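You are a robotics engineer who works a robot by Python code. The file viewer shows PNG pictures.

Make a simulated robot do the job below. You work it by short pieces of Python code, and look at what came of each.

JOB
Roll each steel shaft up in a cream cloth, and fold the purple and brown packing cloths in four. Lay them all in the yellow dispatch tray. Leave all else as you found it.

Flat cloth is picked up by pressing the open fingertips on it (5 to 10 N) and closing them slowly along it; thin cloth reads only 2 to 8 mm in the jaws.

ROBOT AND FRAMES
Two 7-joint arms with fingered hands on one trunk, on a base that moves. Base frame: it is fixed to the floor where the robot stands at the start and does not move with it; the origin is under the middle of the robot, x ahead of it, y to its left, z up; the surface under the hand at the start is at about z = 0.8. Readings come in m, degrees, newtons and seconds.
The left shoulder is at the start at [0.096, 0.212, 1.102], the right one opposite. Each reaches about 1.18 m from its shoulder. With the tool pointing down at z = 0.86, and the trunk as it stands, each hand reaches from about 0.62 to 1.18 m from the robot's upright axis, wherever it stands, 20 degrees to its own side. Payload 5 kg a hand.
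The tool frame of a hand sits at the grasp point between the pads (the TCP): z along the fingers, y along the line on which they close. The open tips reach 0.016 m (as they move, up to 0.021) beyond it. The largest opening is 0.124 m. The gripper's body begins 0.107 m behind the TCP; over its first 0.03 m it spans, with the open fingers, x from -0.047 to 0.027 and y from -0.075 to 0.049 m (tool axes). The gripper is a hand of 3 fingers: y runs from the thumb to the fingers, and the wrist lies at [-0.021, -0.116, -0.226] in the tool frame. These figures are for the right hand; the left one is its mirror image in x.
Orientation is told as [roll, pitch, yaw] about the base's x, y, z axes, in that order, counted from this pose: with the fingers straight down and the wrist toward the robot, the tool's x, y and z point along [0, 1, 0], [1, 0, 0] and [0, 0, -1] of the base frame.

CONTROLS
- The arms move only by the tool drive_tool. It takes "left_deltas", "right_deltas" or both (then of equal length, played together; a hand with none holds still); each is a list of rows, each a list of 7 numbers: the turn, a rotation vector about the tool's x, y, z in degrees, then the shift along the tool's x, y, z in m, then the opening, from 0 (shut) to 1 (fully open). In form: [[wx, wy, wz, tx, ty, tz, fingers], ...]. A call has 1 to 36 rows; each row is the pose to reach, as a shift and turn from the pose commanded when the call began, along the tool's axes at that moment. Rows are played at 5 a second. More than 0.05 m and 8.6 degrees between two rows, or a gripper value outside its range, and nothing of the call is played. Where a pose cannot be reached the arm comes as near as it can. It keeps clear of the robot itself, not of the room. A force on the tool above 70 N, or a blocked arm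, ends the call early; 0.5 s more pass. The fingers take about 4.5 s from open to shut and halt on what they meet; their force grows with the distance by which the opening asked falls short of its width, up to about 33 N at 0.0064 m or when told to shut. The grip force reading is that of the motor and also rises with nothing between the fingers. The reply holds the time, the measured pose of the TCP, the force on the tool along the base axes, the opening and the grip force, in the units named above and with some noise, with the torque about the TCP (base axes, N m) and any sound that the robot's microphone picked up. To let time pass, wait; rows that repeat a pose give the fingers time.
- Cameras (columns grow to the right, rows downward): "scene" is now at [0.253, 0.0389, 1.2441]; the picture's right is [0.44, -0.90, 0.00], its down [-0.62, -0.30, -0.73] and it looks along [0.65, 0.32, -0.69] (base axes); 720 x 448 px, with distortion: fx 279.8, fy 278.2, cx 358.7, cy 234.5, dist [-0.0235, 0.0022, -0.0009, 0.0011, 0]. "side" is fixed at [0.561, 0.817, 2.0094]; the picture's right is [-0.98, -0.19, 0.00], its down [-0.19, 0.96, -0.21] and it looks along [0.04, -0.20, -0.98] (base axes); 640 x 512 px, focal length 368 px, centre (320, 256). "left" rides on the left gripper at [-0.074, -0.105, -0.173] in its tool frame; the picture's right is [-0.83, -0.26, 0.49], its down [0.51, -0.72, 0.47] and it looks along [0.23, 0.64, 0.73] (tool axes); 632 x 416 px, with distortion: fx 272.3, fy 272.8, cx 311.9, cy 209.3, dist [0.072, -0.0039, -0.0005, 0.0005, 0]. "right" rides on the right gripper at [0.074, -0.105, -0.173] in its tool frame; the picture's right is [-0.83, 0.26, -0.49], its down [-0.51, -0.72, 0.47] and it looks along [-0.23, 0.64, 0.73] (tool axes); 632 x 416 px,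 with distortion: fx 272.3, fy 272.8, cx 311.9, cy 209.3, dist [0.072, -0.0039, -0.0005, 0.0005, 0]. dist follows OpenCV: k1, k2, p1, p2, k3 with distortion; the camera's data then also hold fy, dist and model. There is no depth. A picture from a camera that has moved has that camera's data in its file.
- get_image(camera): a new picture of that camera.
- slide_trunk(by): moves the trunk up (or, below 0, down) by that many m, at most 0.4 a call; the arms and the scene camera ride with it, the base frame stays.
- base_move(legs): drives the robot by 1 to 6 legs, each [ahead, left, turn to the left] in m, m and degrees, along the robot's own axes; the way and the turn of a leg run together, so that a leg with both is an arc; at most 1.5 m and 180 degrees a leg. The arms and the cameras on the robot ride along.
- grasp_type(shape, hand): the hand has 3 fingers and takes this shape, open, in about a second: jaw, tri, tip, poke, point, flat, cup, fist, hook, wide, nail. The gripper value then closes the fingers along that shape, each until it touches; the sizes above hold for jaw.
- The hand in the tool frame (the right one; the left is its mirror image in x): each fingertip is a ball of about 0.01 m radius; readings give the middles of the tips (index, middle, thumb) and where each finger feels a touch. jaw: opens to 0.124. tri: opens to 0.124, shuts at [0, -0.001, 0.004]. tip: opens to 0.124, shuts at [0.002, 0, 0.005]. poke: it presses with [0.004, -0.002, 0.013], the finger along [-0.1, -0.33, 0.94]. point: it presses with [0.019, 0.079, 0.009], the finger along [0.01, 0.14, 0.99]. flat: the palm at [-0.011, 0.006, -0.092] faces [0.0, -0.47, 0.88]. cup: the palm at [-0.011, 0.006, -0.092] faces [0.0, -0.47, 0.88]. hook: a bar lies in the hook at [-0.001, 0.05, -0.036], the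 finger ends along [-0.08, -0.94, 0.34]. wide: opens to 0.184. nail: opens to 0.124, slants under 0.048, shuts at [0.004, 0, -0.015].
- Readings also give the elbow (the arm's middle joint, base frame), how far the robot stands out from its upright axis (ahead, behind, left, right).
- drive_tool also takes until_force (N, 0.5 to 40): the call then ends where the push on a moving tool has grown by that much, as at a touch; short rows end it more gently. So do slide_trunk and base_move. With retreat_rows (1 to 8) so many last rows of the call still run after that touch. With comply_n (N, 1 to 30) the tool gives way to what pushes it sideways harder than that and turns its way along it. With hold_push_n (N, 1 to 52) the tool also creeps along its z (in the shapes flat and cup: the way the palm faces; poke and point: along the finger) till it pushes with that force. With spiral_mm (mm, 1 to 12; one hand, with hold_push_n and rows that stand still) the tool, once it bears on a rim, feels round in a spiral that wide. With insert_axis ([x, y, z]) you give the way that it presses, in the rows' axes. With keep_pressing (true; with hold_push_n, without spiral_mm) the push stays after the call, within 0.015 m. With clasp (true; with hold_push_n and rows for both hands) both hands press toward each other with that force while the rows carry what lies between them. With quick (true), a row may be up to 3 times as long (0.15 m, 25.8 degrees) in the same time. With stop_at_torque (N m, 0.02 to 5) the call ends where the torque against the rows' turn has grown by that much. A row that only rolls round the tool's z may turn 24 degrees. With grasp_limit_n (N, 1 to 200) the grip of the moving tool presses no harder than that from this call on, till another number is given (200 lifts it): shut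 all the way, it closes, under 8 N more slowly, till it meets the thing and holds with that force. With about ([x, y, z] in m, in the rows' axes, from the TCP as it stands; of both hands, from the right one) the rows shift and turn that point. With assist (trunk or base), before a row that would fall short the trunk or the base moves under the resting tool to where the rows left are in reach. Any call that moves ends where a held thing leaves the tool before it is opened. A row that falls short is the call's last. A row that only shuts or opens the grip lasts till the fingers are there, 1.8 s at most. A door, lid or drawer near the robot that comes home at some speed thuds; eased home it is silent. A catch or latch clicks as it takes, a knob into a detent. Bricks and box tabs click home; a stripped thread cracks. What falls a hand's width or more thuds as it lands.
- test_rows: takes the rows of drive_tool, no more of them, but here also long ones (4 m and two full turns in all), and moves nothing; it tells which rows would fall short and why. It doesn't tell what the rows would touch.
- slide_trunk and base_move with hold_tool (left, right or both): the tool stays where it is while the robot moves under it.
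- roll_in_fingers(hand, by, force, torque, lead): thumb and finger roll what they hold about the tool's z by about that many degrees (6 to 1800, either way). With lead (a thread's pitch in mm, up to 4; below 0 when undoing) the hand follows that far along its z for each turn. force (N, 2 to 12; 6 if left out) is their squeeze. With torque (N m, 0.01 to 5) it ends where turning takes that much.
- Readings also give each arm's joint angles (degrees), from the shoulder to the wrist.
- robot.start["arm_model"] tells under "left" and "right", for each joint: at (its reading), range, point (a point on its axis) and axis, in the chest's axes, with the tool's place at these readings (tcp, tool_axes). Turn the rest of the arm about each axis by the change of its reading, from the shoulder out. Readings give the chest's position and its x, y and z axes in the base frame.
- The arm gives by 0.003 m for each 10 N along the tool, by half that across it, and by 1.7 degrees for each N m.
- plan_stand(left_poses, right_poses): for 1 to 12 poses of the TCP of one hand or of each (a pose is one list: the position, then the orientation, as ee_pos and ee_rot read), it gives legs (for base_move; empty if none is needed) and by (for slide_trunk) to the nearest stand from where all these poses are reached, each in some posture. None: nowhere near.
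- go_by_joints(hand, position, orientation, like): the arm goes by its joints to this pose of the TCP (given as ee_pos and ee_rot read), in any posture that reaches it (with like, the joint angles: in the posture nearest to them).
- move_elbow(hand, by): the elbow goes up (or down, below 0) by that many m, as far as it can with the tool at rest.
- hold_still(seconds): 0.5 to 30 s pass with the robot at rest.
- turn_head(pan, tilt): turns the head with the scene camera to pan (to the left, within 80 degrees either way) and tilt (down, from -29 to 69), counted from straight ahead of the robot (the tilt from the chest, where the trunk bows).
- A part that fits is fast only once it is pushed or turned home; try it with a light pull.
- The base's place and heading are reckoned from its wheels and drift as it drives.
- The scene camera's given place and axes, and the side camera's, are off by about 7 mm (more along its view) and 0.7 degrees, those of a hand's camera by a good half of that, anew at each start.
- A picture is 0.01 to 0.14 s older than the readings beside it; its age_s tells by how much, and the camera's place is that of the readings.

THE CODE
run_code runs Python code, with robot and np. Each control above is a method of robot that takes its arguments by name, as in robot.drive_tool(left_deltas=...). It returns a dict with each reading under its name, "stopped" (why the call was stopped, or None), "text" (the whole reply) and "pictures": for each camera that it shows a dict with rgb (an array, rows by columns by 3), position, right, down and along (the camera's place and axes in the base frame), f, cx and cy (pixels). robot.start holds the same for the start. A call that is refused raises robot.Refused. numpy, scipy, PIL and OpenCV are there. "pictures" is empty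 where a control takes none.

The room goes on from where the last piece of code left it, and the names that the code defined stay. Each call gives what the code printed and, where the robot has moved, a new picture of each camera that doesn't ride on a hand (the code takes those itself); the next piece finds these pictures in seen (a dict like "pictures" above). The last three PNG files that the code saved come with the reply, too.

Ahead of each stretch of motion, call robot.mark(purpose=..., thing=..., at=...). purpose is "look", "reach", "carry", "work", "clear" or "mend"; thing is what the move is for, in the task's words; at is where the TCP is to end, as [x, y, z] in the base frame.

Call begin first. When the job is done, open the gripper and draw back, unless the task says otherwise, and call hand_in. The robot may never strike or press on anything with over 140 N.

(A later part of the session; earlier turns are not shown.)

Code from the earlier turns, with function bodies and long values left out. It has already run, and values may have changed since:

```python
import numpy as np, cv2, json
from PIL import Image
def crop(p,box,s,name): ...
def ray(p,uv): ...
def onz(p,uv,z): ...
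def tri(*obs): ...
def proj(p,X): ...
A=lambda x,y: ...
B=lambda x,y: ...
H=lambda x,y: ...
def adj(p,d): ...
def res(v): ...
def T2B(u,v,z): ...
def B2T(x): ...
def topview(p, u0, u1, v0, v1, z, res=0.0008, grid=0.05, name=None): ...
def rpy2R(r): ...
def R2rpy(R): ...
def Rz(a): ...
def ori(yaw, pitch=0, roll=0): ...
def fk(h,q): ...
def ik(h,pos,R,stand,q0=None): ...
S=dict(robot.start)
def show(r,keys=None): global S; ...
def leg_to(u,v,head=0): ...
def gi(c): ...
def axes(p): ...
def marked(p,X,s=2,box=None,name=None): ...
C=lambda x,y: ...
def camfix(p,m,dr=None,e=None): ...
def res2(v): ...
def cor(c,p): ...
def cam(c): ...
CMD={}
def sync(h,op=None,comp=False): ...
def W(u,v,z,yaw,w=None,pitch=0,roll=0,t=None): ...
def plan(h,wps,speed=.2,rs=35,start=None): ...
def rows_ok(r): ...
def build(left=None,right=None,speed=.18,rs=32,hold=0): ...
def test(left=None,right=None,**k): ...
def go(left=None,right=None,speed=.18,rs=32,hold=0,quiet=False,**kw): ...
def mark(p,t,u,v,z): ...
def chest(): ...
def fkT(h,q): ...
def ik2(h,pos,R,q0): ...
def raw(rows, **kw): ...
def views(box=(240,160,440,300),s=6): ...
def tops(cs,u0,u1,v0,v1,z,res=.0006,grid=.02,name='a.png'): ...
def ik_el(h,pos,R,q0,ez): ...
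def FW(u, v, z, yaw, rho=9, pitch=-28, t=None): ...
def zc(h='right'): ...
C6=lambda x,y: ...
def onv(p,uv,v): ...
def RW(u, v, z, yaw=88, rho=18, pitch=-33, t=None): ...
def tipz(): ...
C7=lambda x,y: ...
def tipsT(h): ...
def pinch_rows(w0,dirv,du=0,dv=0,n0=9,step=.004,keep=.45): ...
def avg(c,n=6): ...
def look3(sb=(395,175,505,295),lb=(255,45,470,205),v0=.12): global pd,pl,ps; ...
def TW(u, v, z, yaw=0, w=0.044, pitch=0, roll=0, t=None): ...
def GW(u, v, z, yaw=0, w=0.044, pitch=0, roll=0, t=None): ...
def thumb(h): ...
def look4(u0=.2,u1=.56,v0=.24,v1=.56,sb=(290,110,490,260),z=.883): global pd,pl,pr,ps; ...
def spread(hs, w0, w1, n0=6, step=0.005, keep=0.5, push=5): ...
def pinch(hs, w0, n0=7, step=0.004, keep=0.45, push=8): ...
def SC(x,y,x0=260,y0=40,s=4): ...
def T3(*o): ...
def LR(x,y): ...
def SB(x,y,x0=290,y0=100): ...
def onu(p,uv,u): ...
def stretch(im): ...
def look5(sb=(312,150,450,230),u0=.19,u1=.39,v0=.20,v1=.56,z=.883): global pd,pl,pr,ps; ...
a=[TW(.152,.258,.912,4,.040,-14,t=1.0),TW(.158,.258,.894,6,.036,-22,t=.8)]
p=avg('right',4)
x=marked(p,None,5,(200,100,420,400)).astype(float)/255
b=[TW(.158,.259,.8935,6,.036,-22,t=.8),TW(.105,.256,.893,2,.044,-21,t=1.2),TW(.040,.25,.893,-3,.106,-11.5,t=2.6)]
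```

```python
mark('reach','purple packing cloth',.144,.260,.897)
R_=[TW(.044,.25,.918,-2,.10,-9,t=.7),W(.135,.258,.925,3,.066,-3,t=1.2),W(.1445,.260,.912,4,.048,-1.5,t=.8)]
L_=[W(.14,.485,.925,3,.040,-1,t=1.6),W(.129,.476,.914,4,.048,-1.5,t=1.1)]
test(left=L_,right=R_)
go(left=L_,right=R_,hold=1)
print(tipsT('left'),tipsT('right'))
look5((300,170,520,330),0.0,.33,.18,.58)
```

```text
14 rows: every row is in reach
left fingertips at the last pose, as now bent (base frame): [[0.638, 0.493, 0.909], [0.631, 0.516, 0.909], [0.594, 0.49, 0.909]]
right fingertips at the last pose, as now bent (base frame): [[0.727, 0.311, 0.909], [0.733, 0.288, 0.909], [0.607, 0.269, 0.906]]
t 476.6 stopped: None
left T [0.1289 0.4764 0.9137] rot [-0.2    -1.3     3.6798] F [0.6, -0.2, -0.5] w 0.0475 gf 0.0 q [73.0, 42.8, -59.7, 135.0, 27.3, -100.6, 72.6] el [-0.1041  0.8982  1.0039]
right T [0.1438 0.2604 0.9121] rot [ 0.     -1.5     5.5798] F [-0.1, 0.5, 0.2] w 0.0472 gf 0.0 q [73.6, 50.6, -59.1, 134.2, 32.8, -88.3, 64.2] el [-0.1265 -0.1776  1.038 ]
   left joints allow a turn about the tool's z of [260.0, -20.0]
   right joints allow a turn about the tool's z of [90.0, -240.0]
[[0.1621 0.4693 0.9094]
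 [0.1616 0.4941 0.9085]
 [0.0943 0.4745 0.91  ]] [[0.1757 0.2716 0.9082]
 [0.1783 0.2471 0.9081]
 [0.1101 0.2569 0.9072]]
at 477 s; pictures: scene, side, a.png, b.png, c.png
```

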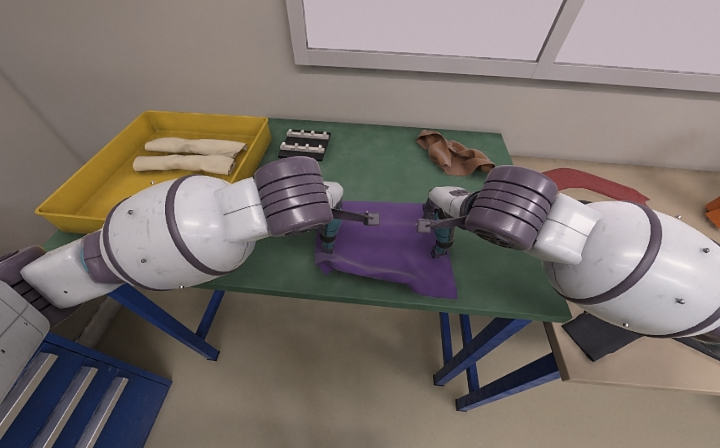

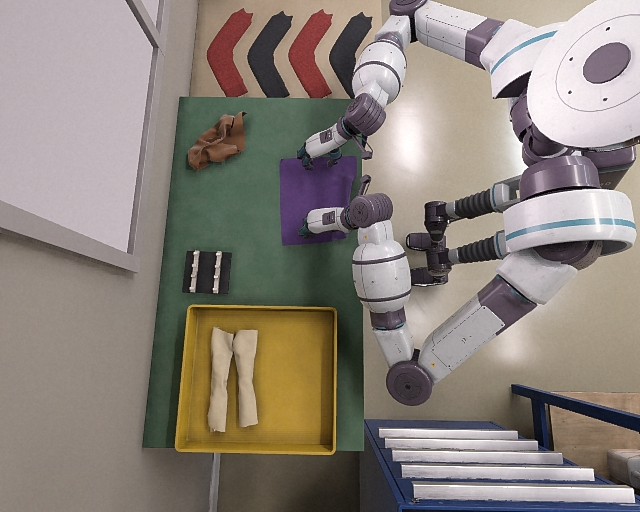

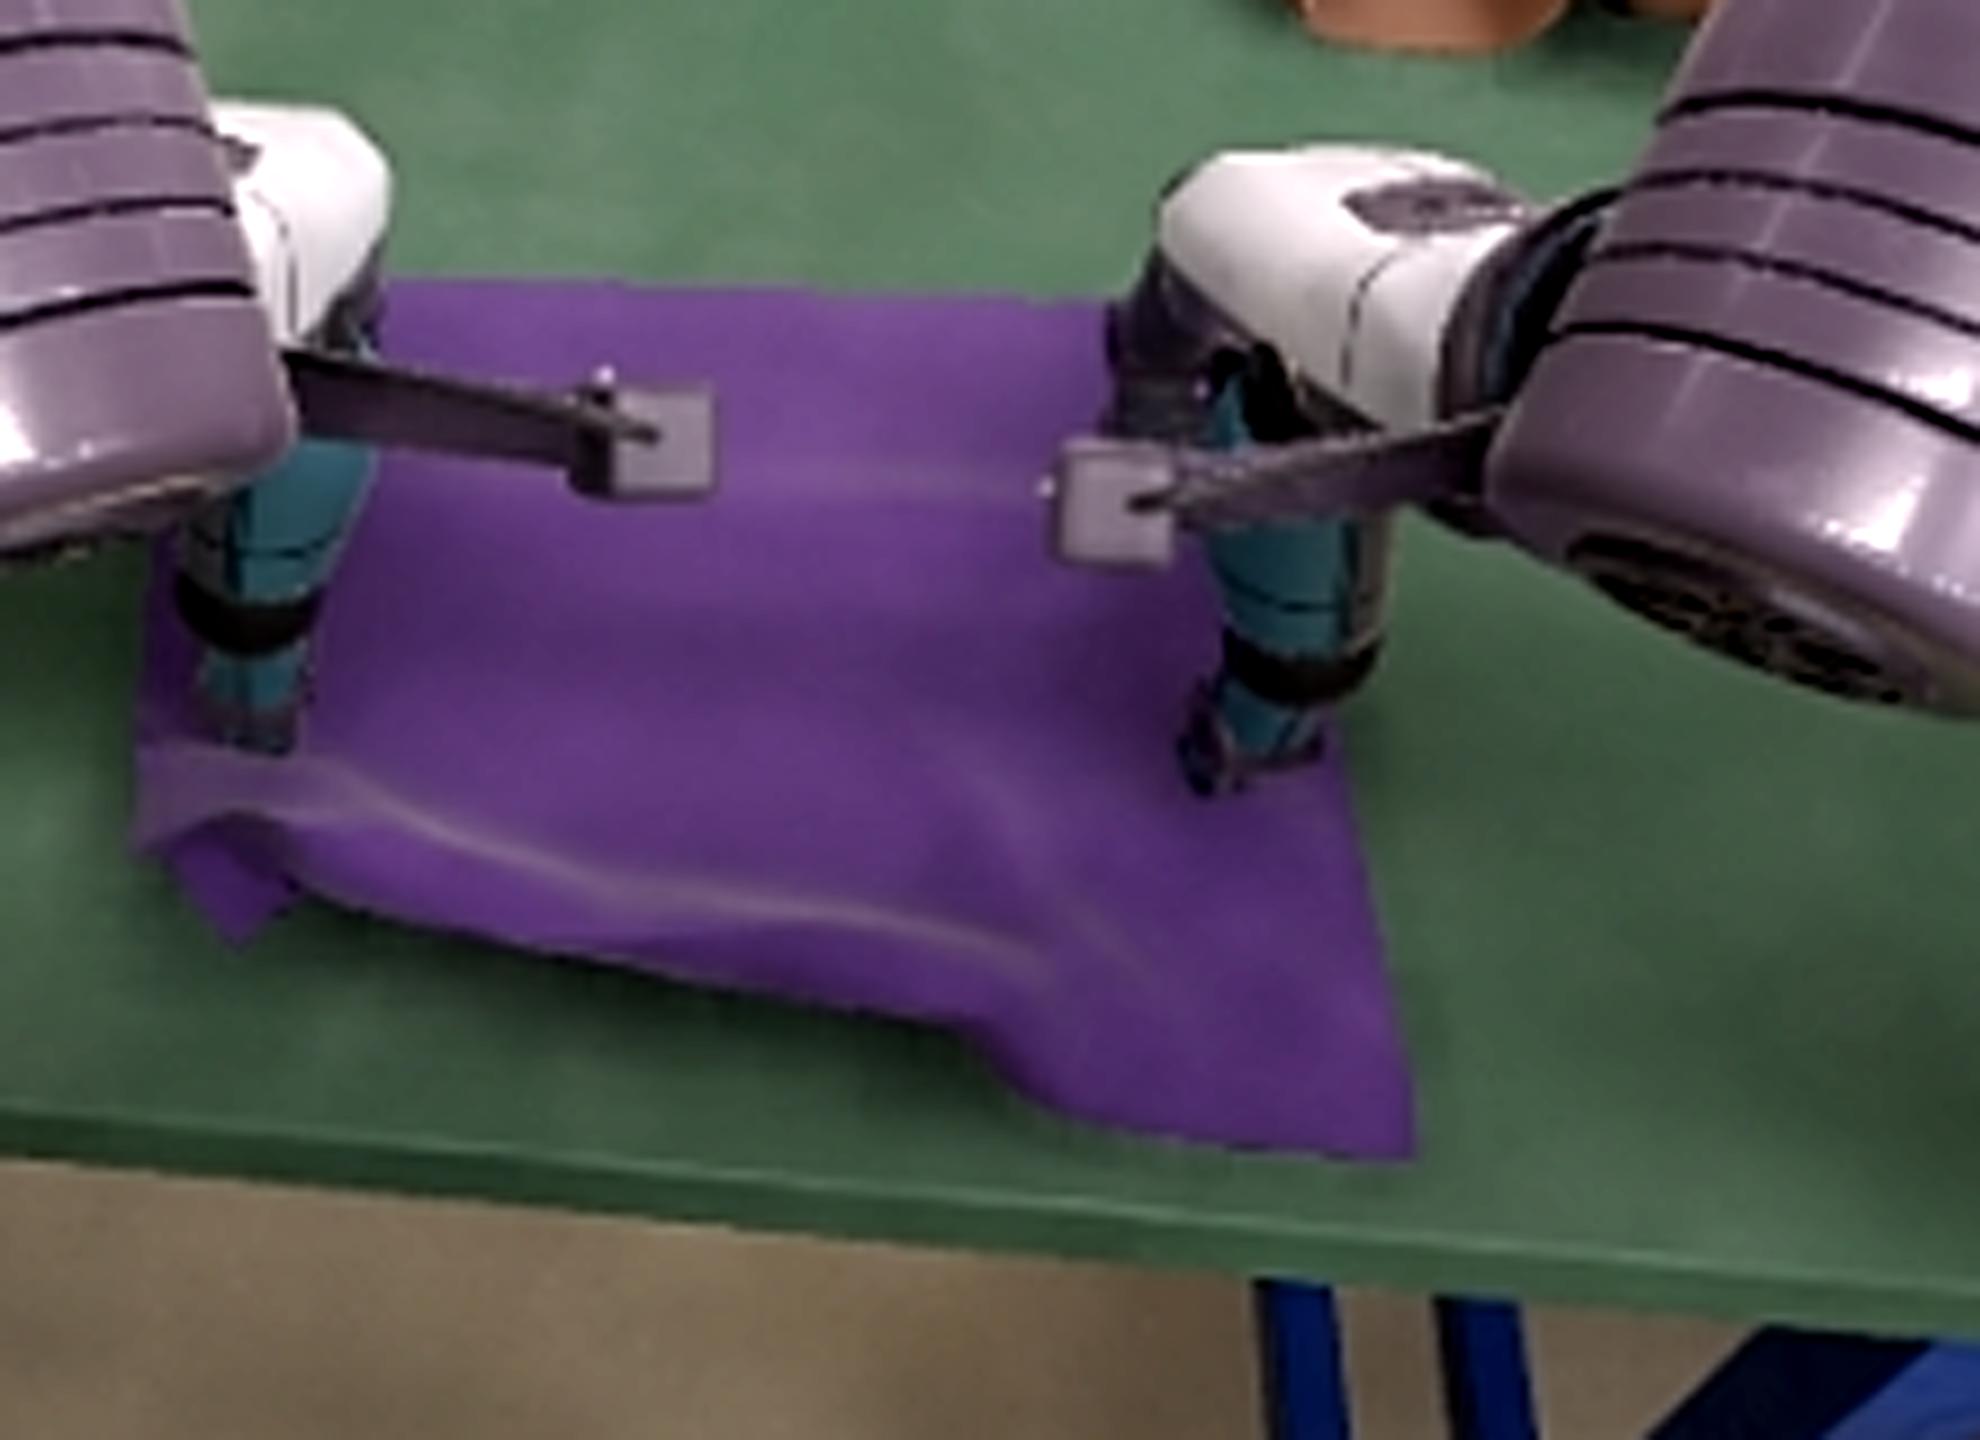

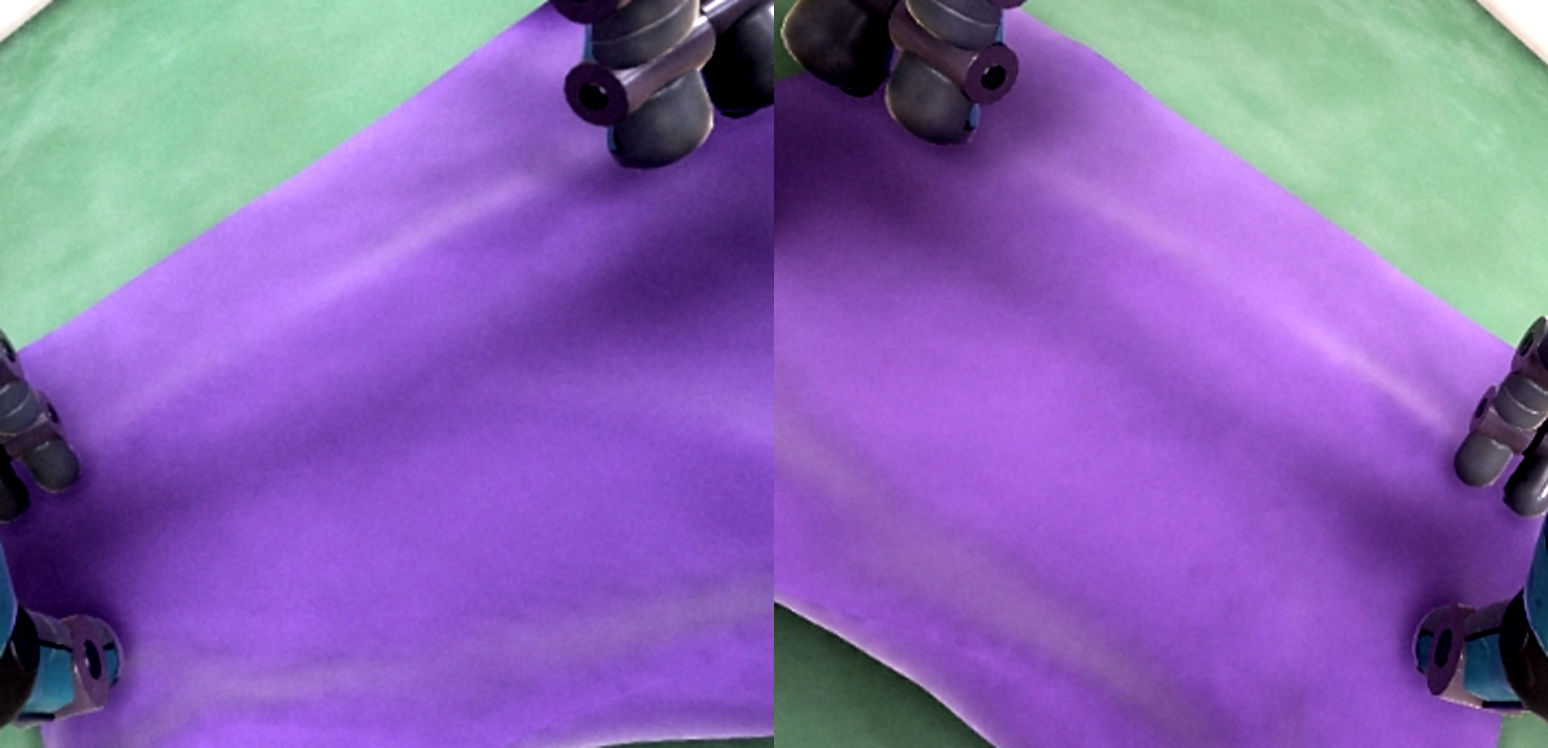

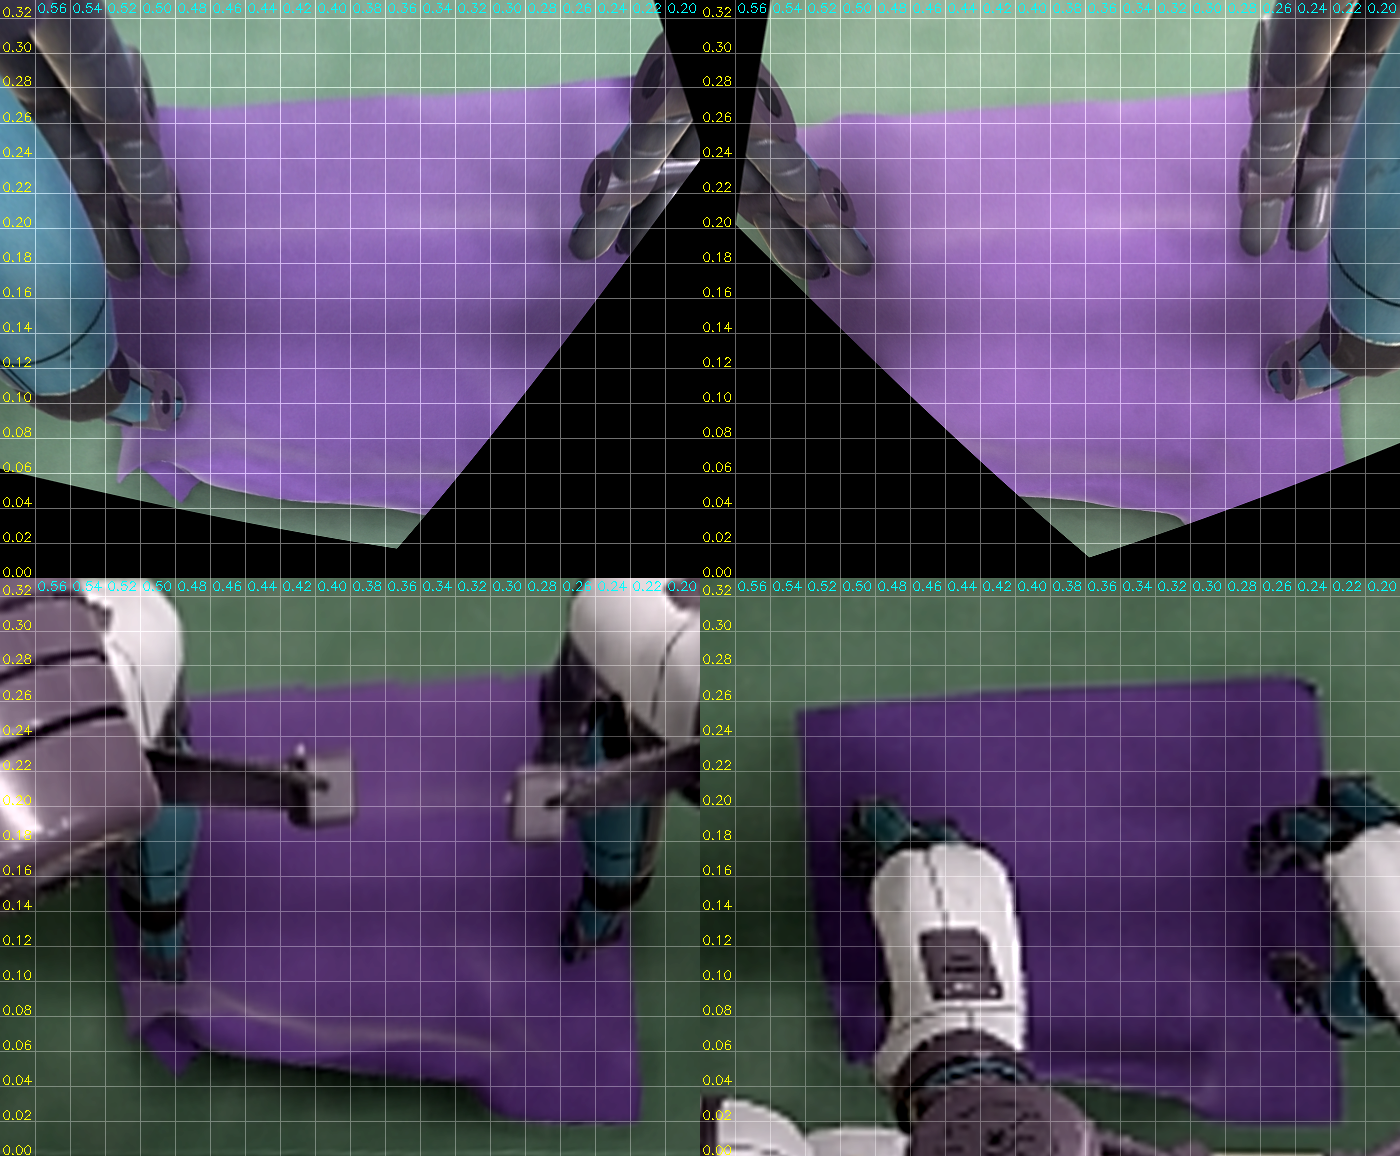

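```python
go(left=[W(.135,.476,.8985,4,.046,-1.5,t=.7)],right=[W(.149,.260,.8965,4,.046,-1.5,t=.7)],quiet=True)
pinch(['left','right'],.046,keep=0,push=8.5)
print(tipsT('left'),tipsT('right'))
look5((300,170,520,330),0.0,.33,.18,.58)
```

```text
t 480.4 stopped: stopped in row 9 (right hand): the held thing left the tool; the commanded pose is now the measured one
left T [0.1352 0.4756 0.8986] rot [-0.3    -1.      3.8798] F [0.5, -0.5, -0.4] w 0.025 gf 26.3 q [72.4, 42.8, -60.7, 133.4, 26.3, -98.9, 72.7] el [-0.107   0.8989  1.002 ]
right T [0.1499 0.2616 0.8963] rot [ 0.1    -1.4     5.5798] F [2.8, 1.8, 11.1] w 0.0383 gf 0.1 q [72.4, 50.2, -59.6, 132.6, 31.3, -86.8, 63.8] el [-0.1292 -0.175   1.0309]
   left_mean force [-0.13, -0.71, 7.79]
   right_mean force [0.04, 0.31, 6.31]
   right_touch [None, None, [0.0039, -0.0336, 0.0156]]
   left joints allow a turn about the tool's z of [260.0, -20.0]
   right joints allow a turn about the tool's z of [90.0, -240.0]
   stopped in row 9 (right hand) the held thing left the tool; the commanded pose is now the measured one
[[0.1502 0.4679 0.8971]
 [0.1527 0.492  0.8974]
 [0.1311 0.4734 0.9016]] [[0.1818 0.2729 0.8908]
 [0.1815 0.249  0.892 ]
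 [0.1199 0.2585 0.8919]]
at 482 s; pictures: scene, side, a.png, b.png, c.png
```

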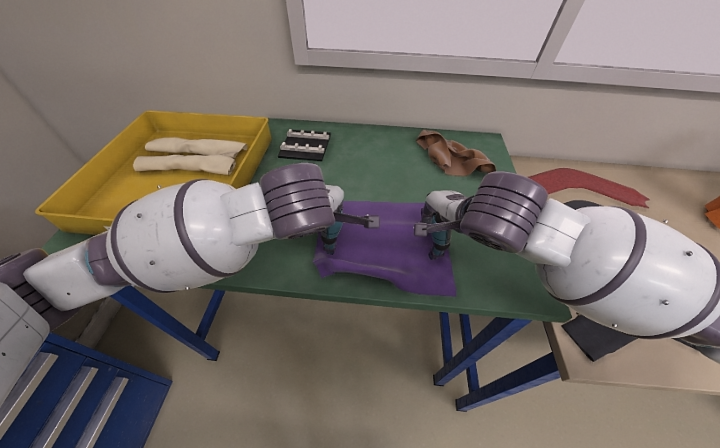

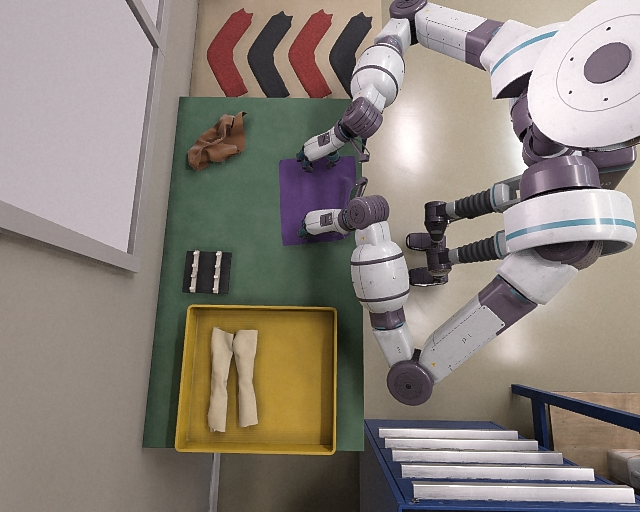

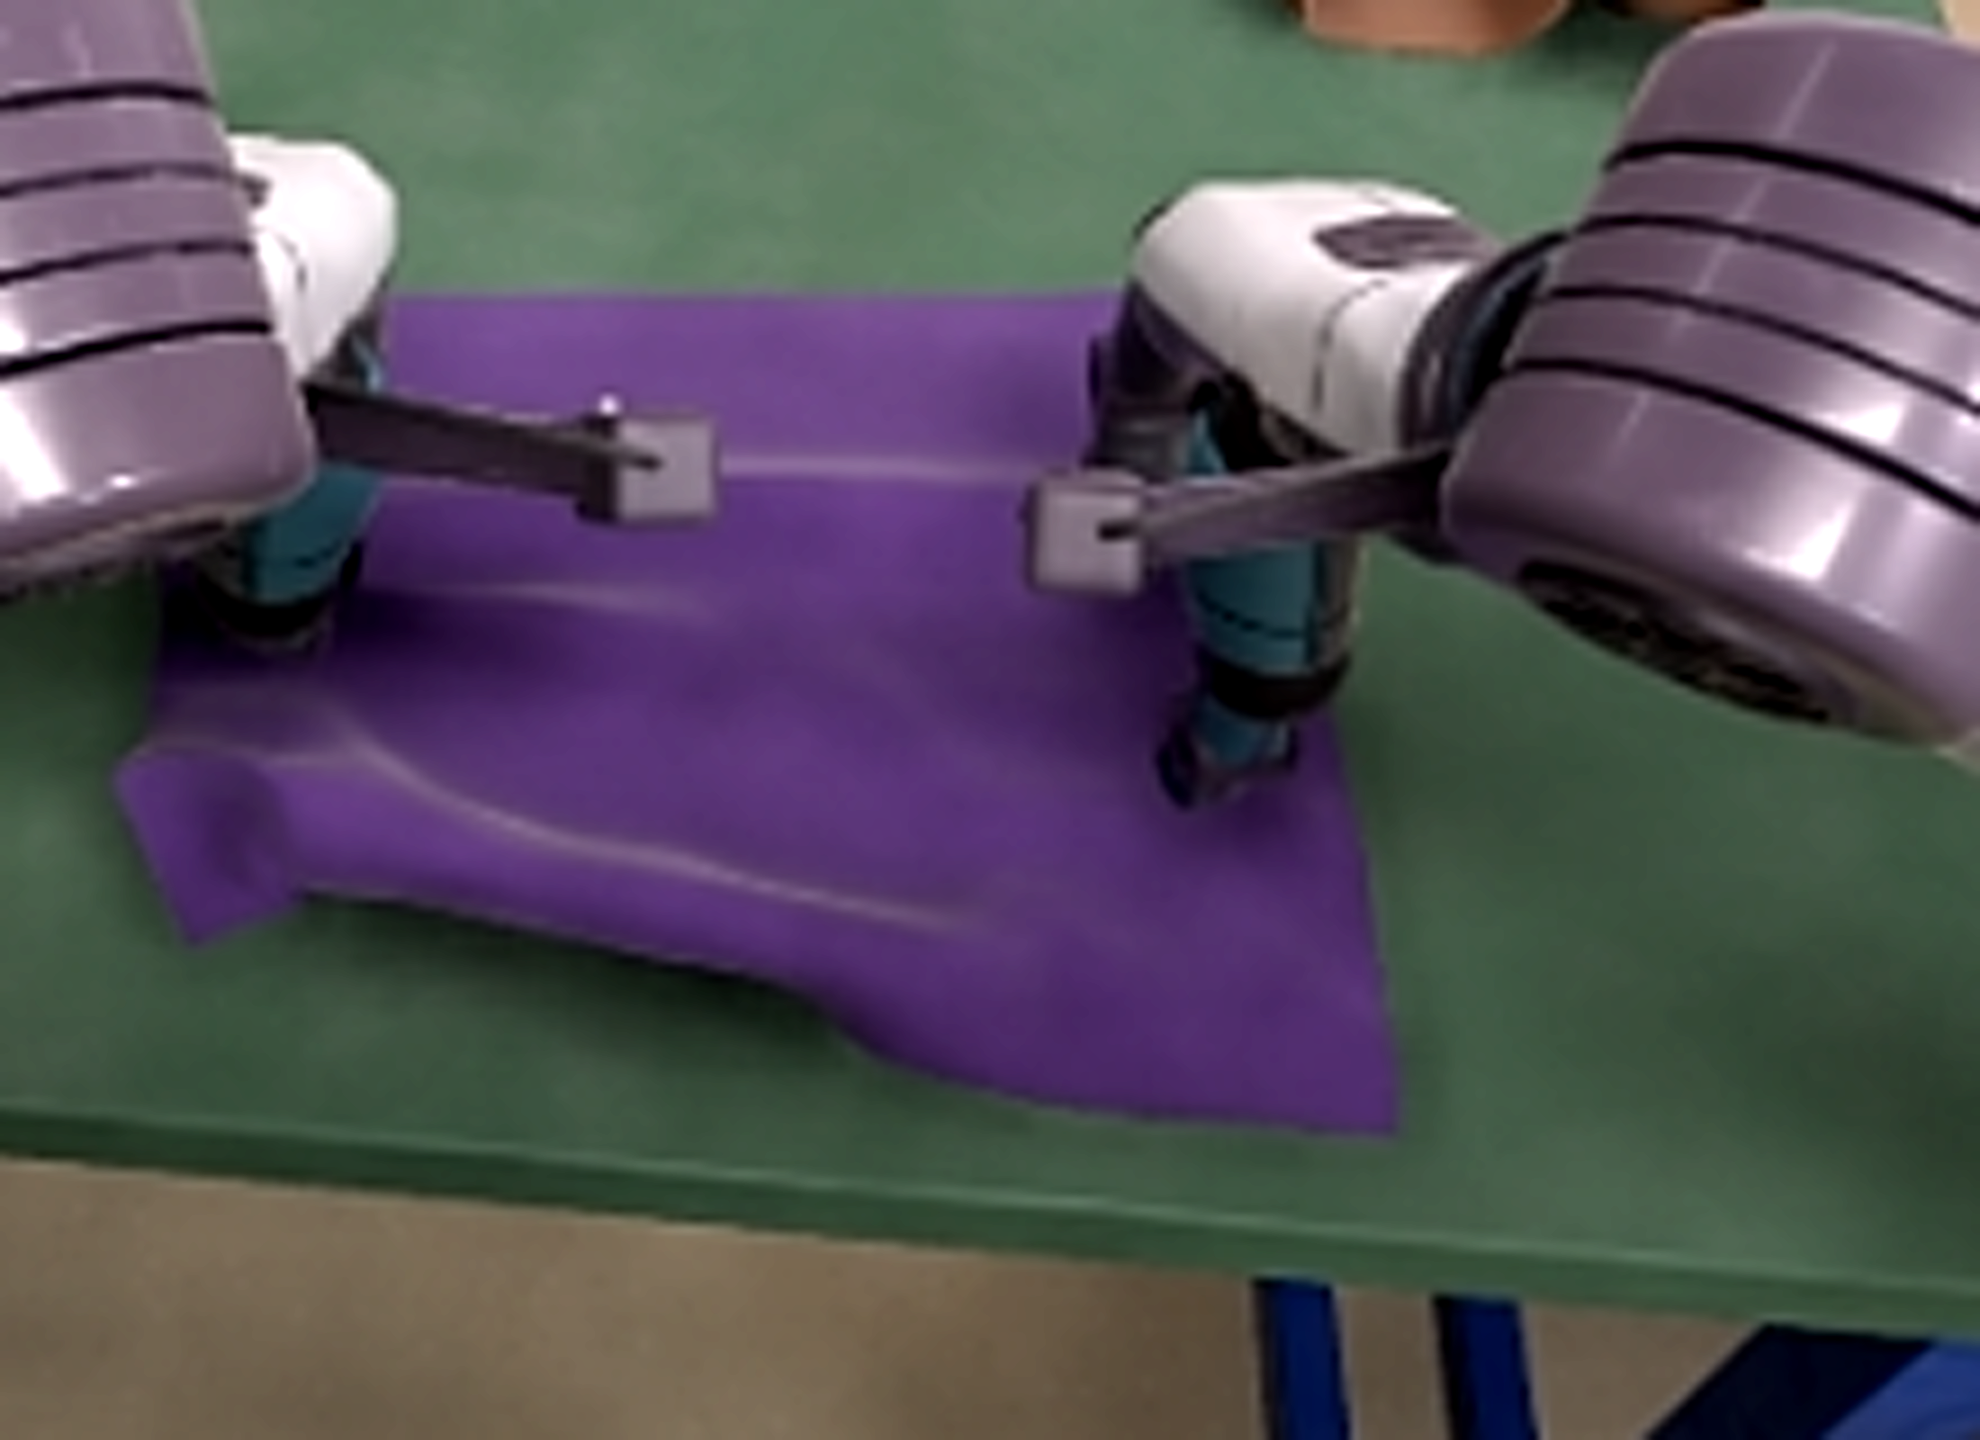

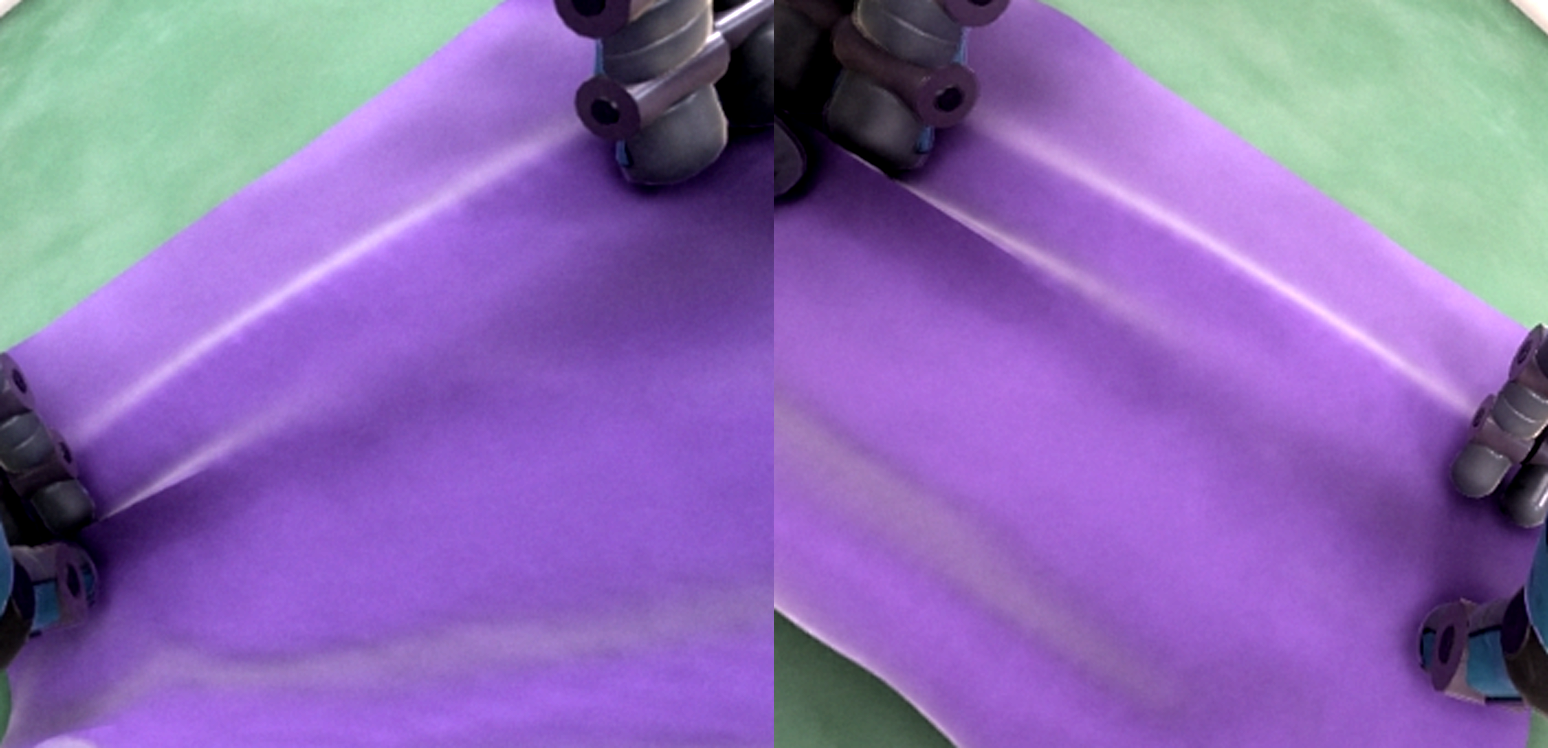

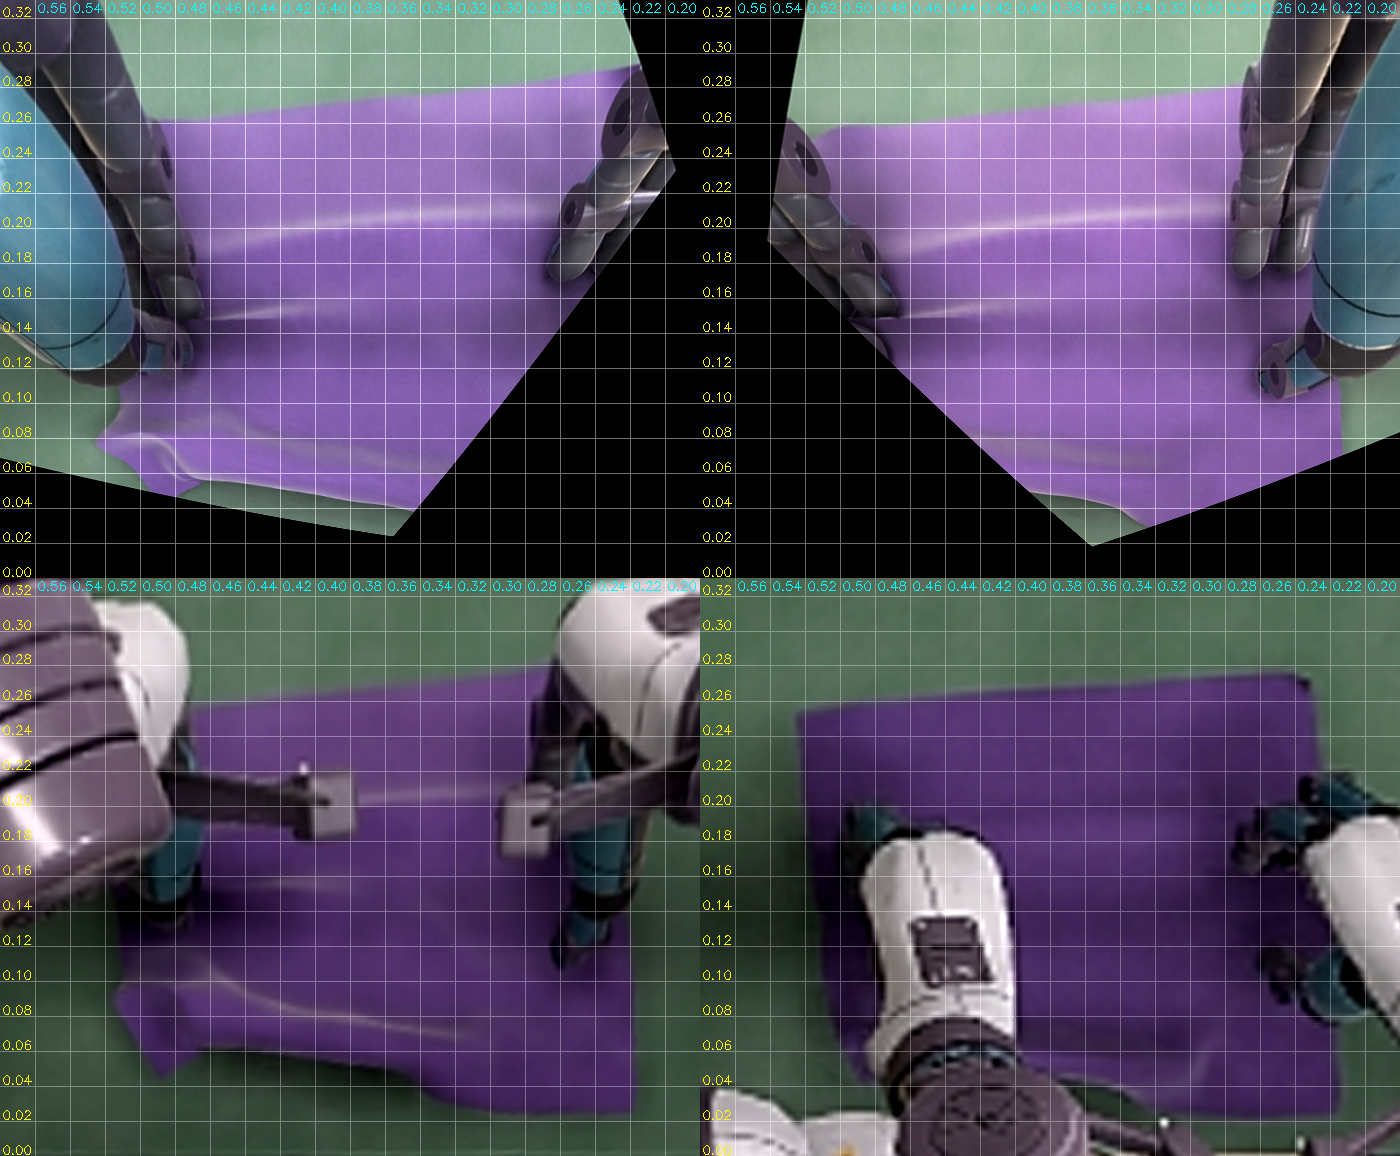

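```python
r=robot.get_image(camera='left');print(r['text'][:900])
p=avg('left',6)
x=marked(p,None,9,(250,160,380,340)).astype(float)/255
Image.fromarray((np.clip(x**.5*1.15,0,1)*255).astype(np.uint8)).save('a.png')
p=avg('right',6)
x=marked(p,None,9,(0,20,130,160)).astype(float)/255
Image.fromarray((np.clip(x**.5*1.15,0,1)*255).astype(np.uint8)).save('b.png')
print(S['text']);print(CMD['left'][2],CMD['right'][2])
```

```text
taken
time_s: 480.4
left_ee_pos: [0.6218, 0.496, 0.8986]
left_ee_rot: [-0.3, -1.0, 14.0]
left_ft_force: [0.5, -0.5, -0.4]
left_mean force: [-0.13, -0.71, 7.79]
left_ft_torque: [0.06, 0.07, 0.03]
left_grip_width: 0.025
left_grip_force: 26.3
left_shape: jaw
left_fingertips: [[-0.0087, 0.0145, 0.0018], [0.0152, 0.0186, 0.0014], [-0.002, -0.0042, -0.0031]]
left_joint angles: [72.4, 42.8, -60.7, 133.4, 26.3, -98.9, 72.7]
left_elbow: [0.309, 0.8701, 1.002]
right_ee_pos: [0.6739, 0.2879, 0.8963]
right_ee_rot: [0.1, -1.4, 15.7]
right_ft_force: [2.8, 1.8, 11.1]
right_mean force: [0.04, 0.31, 6.31]
right_ft_torque: [-0.22, 0.33, -0.08]
right_grip_width: 0.0383
right_grip_force: 0.1
right_shape: jaw
right_fingertips: [[0.0081, 0.0327, 0.0063], [-0.0156, 0.0301, 0.005], [-0.0002, -0.0302, 0.0037]]
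right_touch: [-, -, [0.0039, -0.0336, 0.0156]]
right_joint angles: [72.4, 50.2, -59.6, 132.6, 31.3, -86.8, 63.8]
right_elbow: [0.4759, -0.191, 1.0309]
left joints allow a turn about the tool's z of: [260.0, -20.0]
right joints allow a turn about the tool's z of: [90.0, -240.0]
trunk travel left (down, up): [-0.441, 0.122]
robot x, y, heading: [0.0612, 0.3035, 10.7]
stands out: [0.68, 0.26, 0.61, 0.65]
chest position: [0.1101, 0.3103, 1.2568]
chest axes: [[0.8802, 0.1631, -0.4458], [-0.1823, 0.9832, -0.0001], [0.4383, 0.0814, 0.8951]]
head pan, tilt: [5.1, 52.0]
stopped in row 9 (right hand): the held thing left the tool; the commanded pose is now the measured one
0.20161290322580647 0.3088709677419355
at 482 s; pictures: a.png, b.png
```

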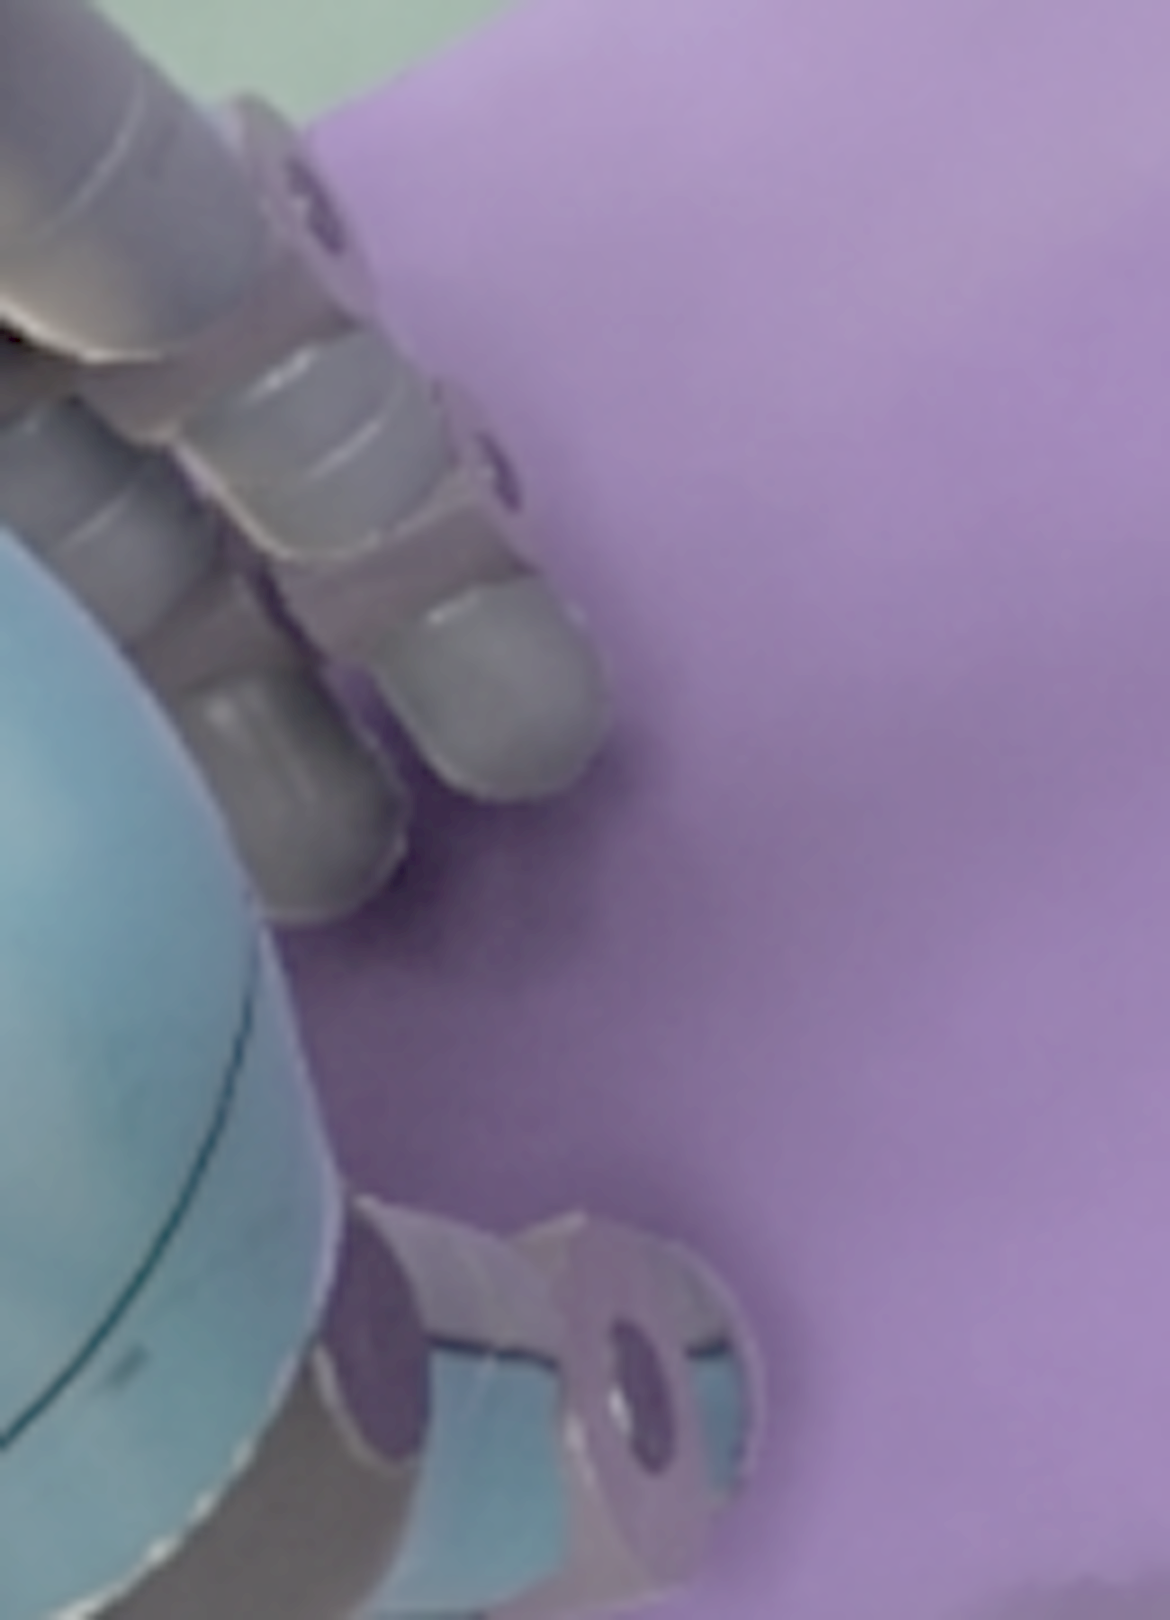

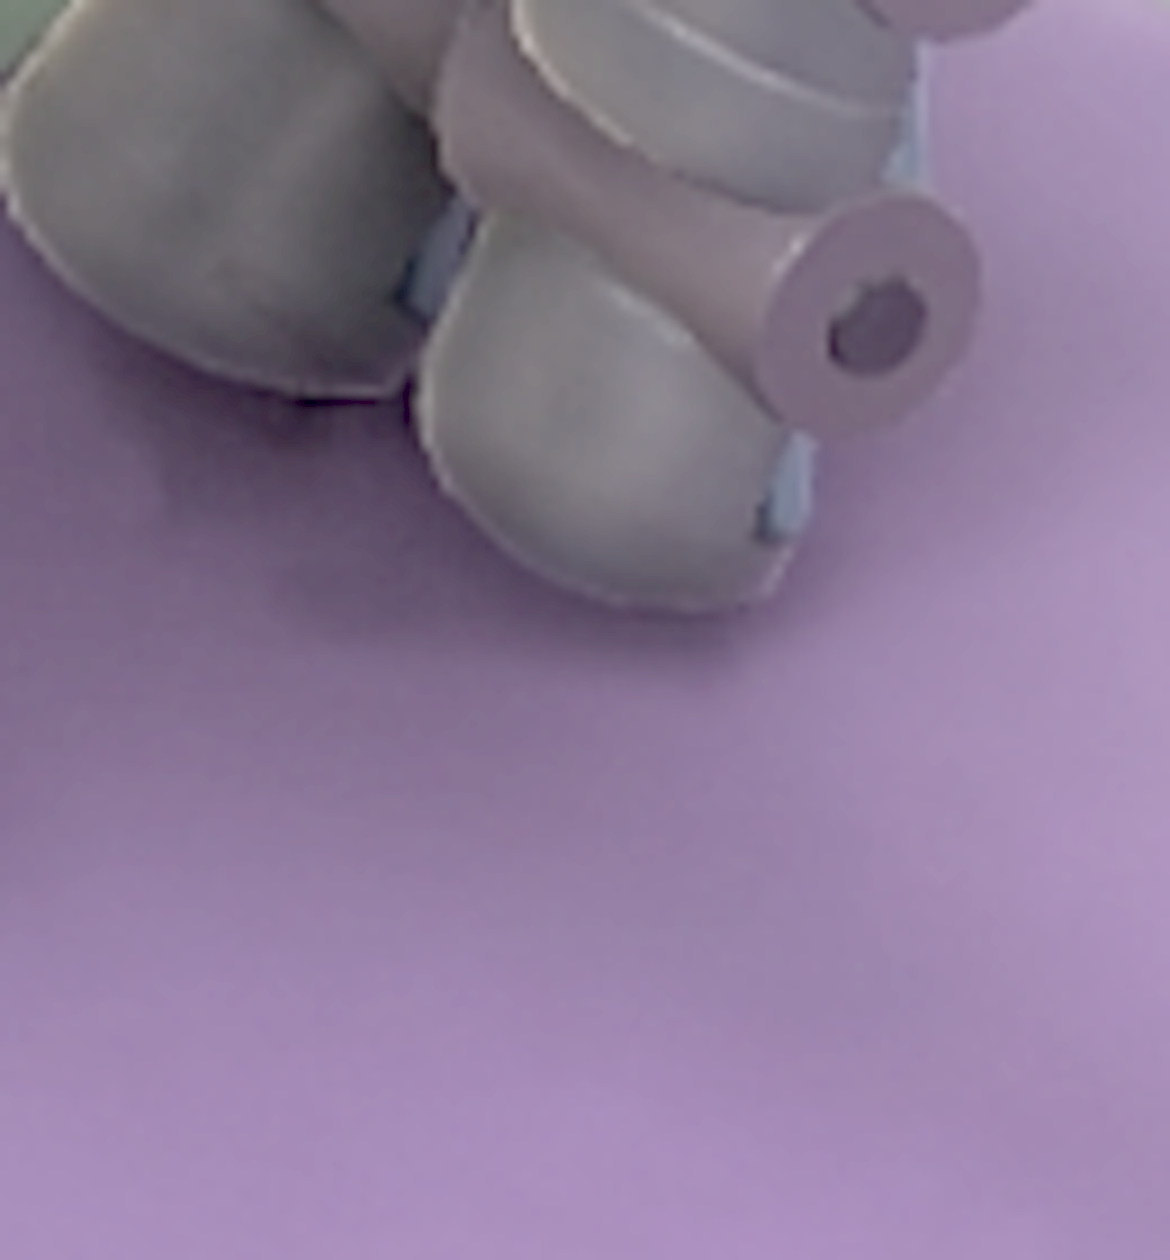

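```python
look5((300,170,520,330),0.0,.33,.18,.58)
r=robot.get_image(camera='left');print([k for k in r])
```

```text
['stopped', 'text', 'taken', 'pictures']
at 482 s; pictures: a.png, b.png, c.png
```

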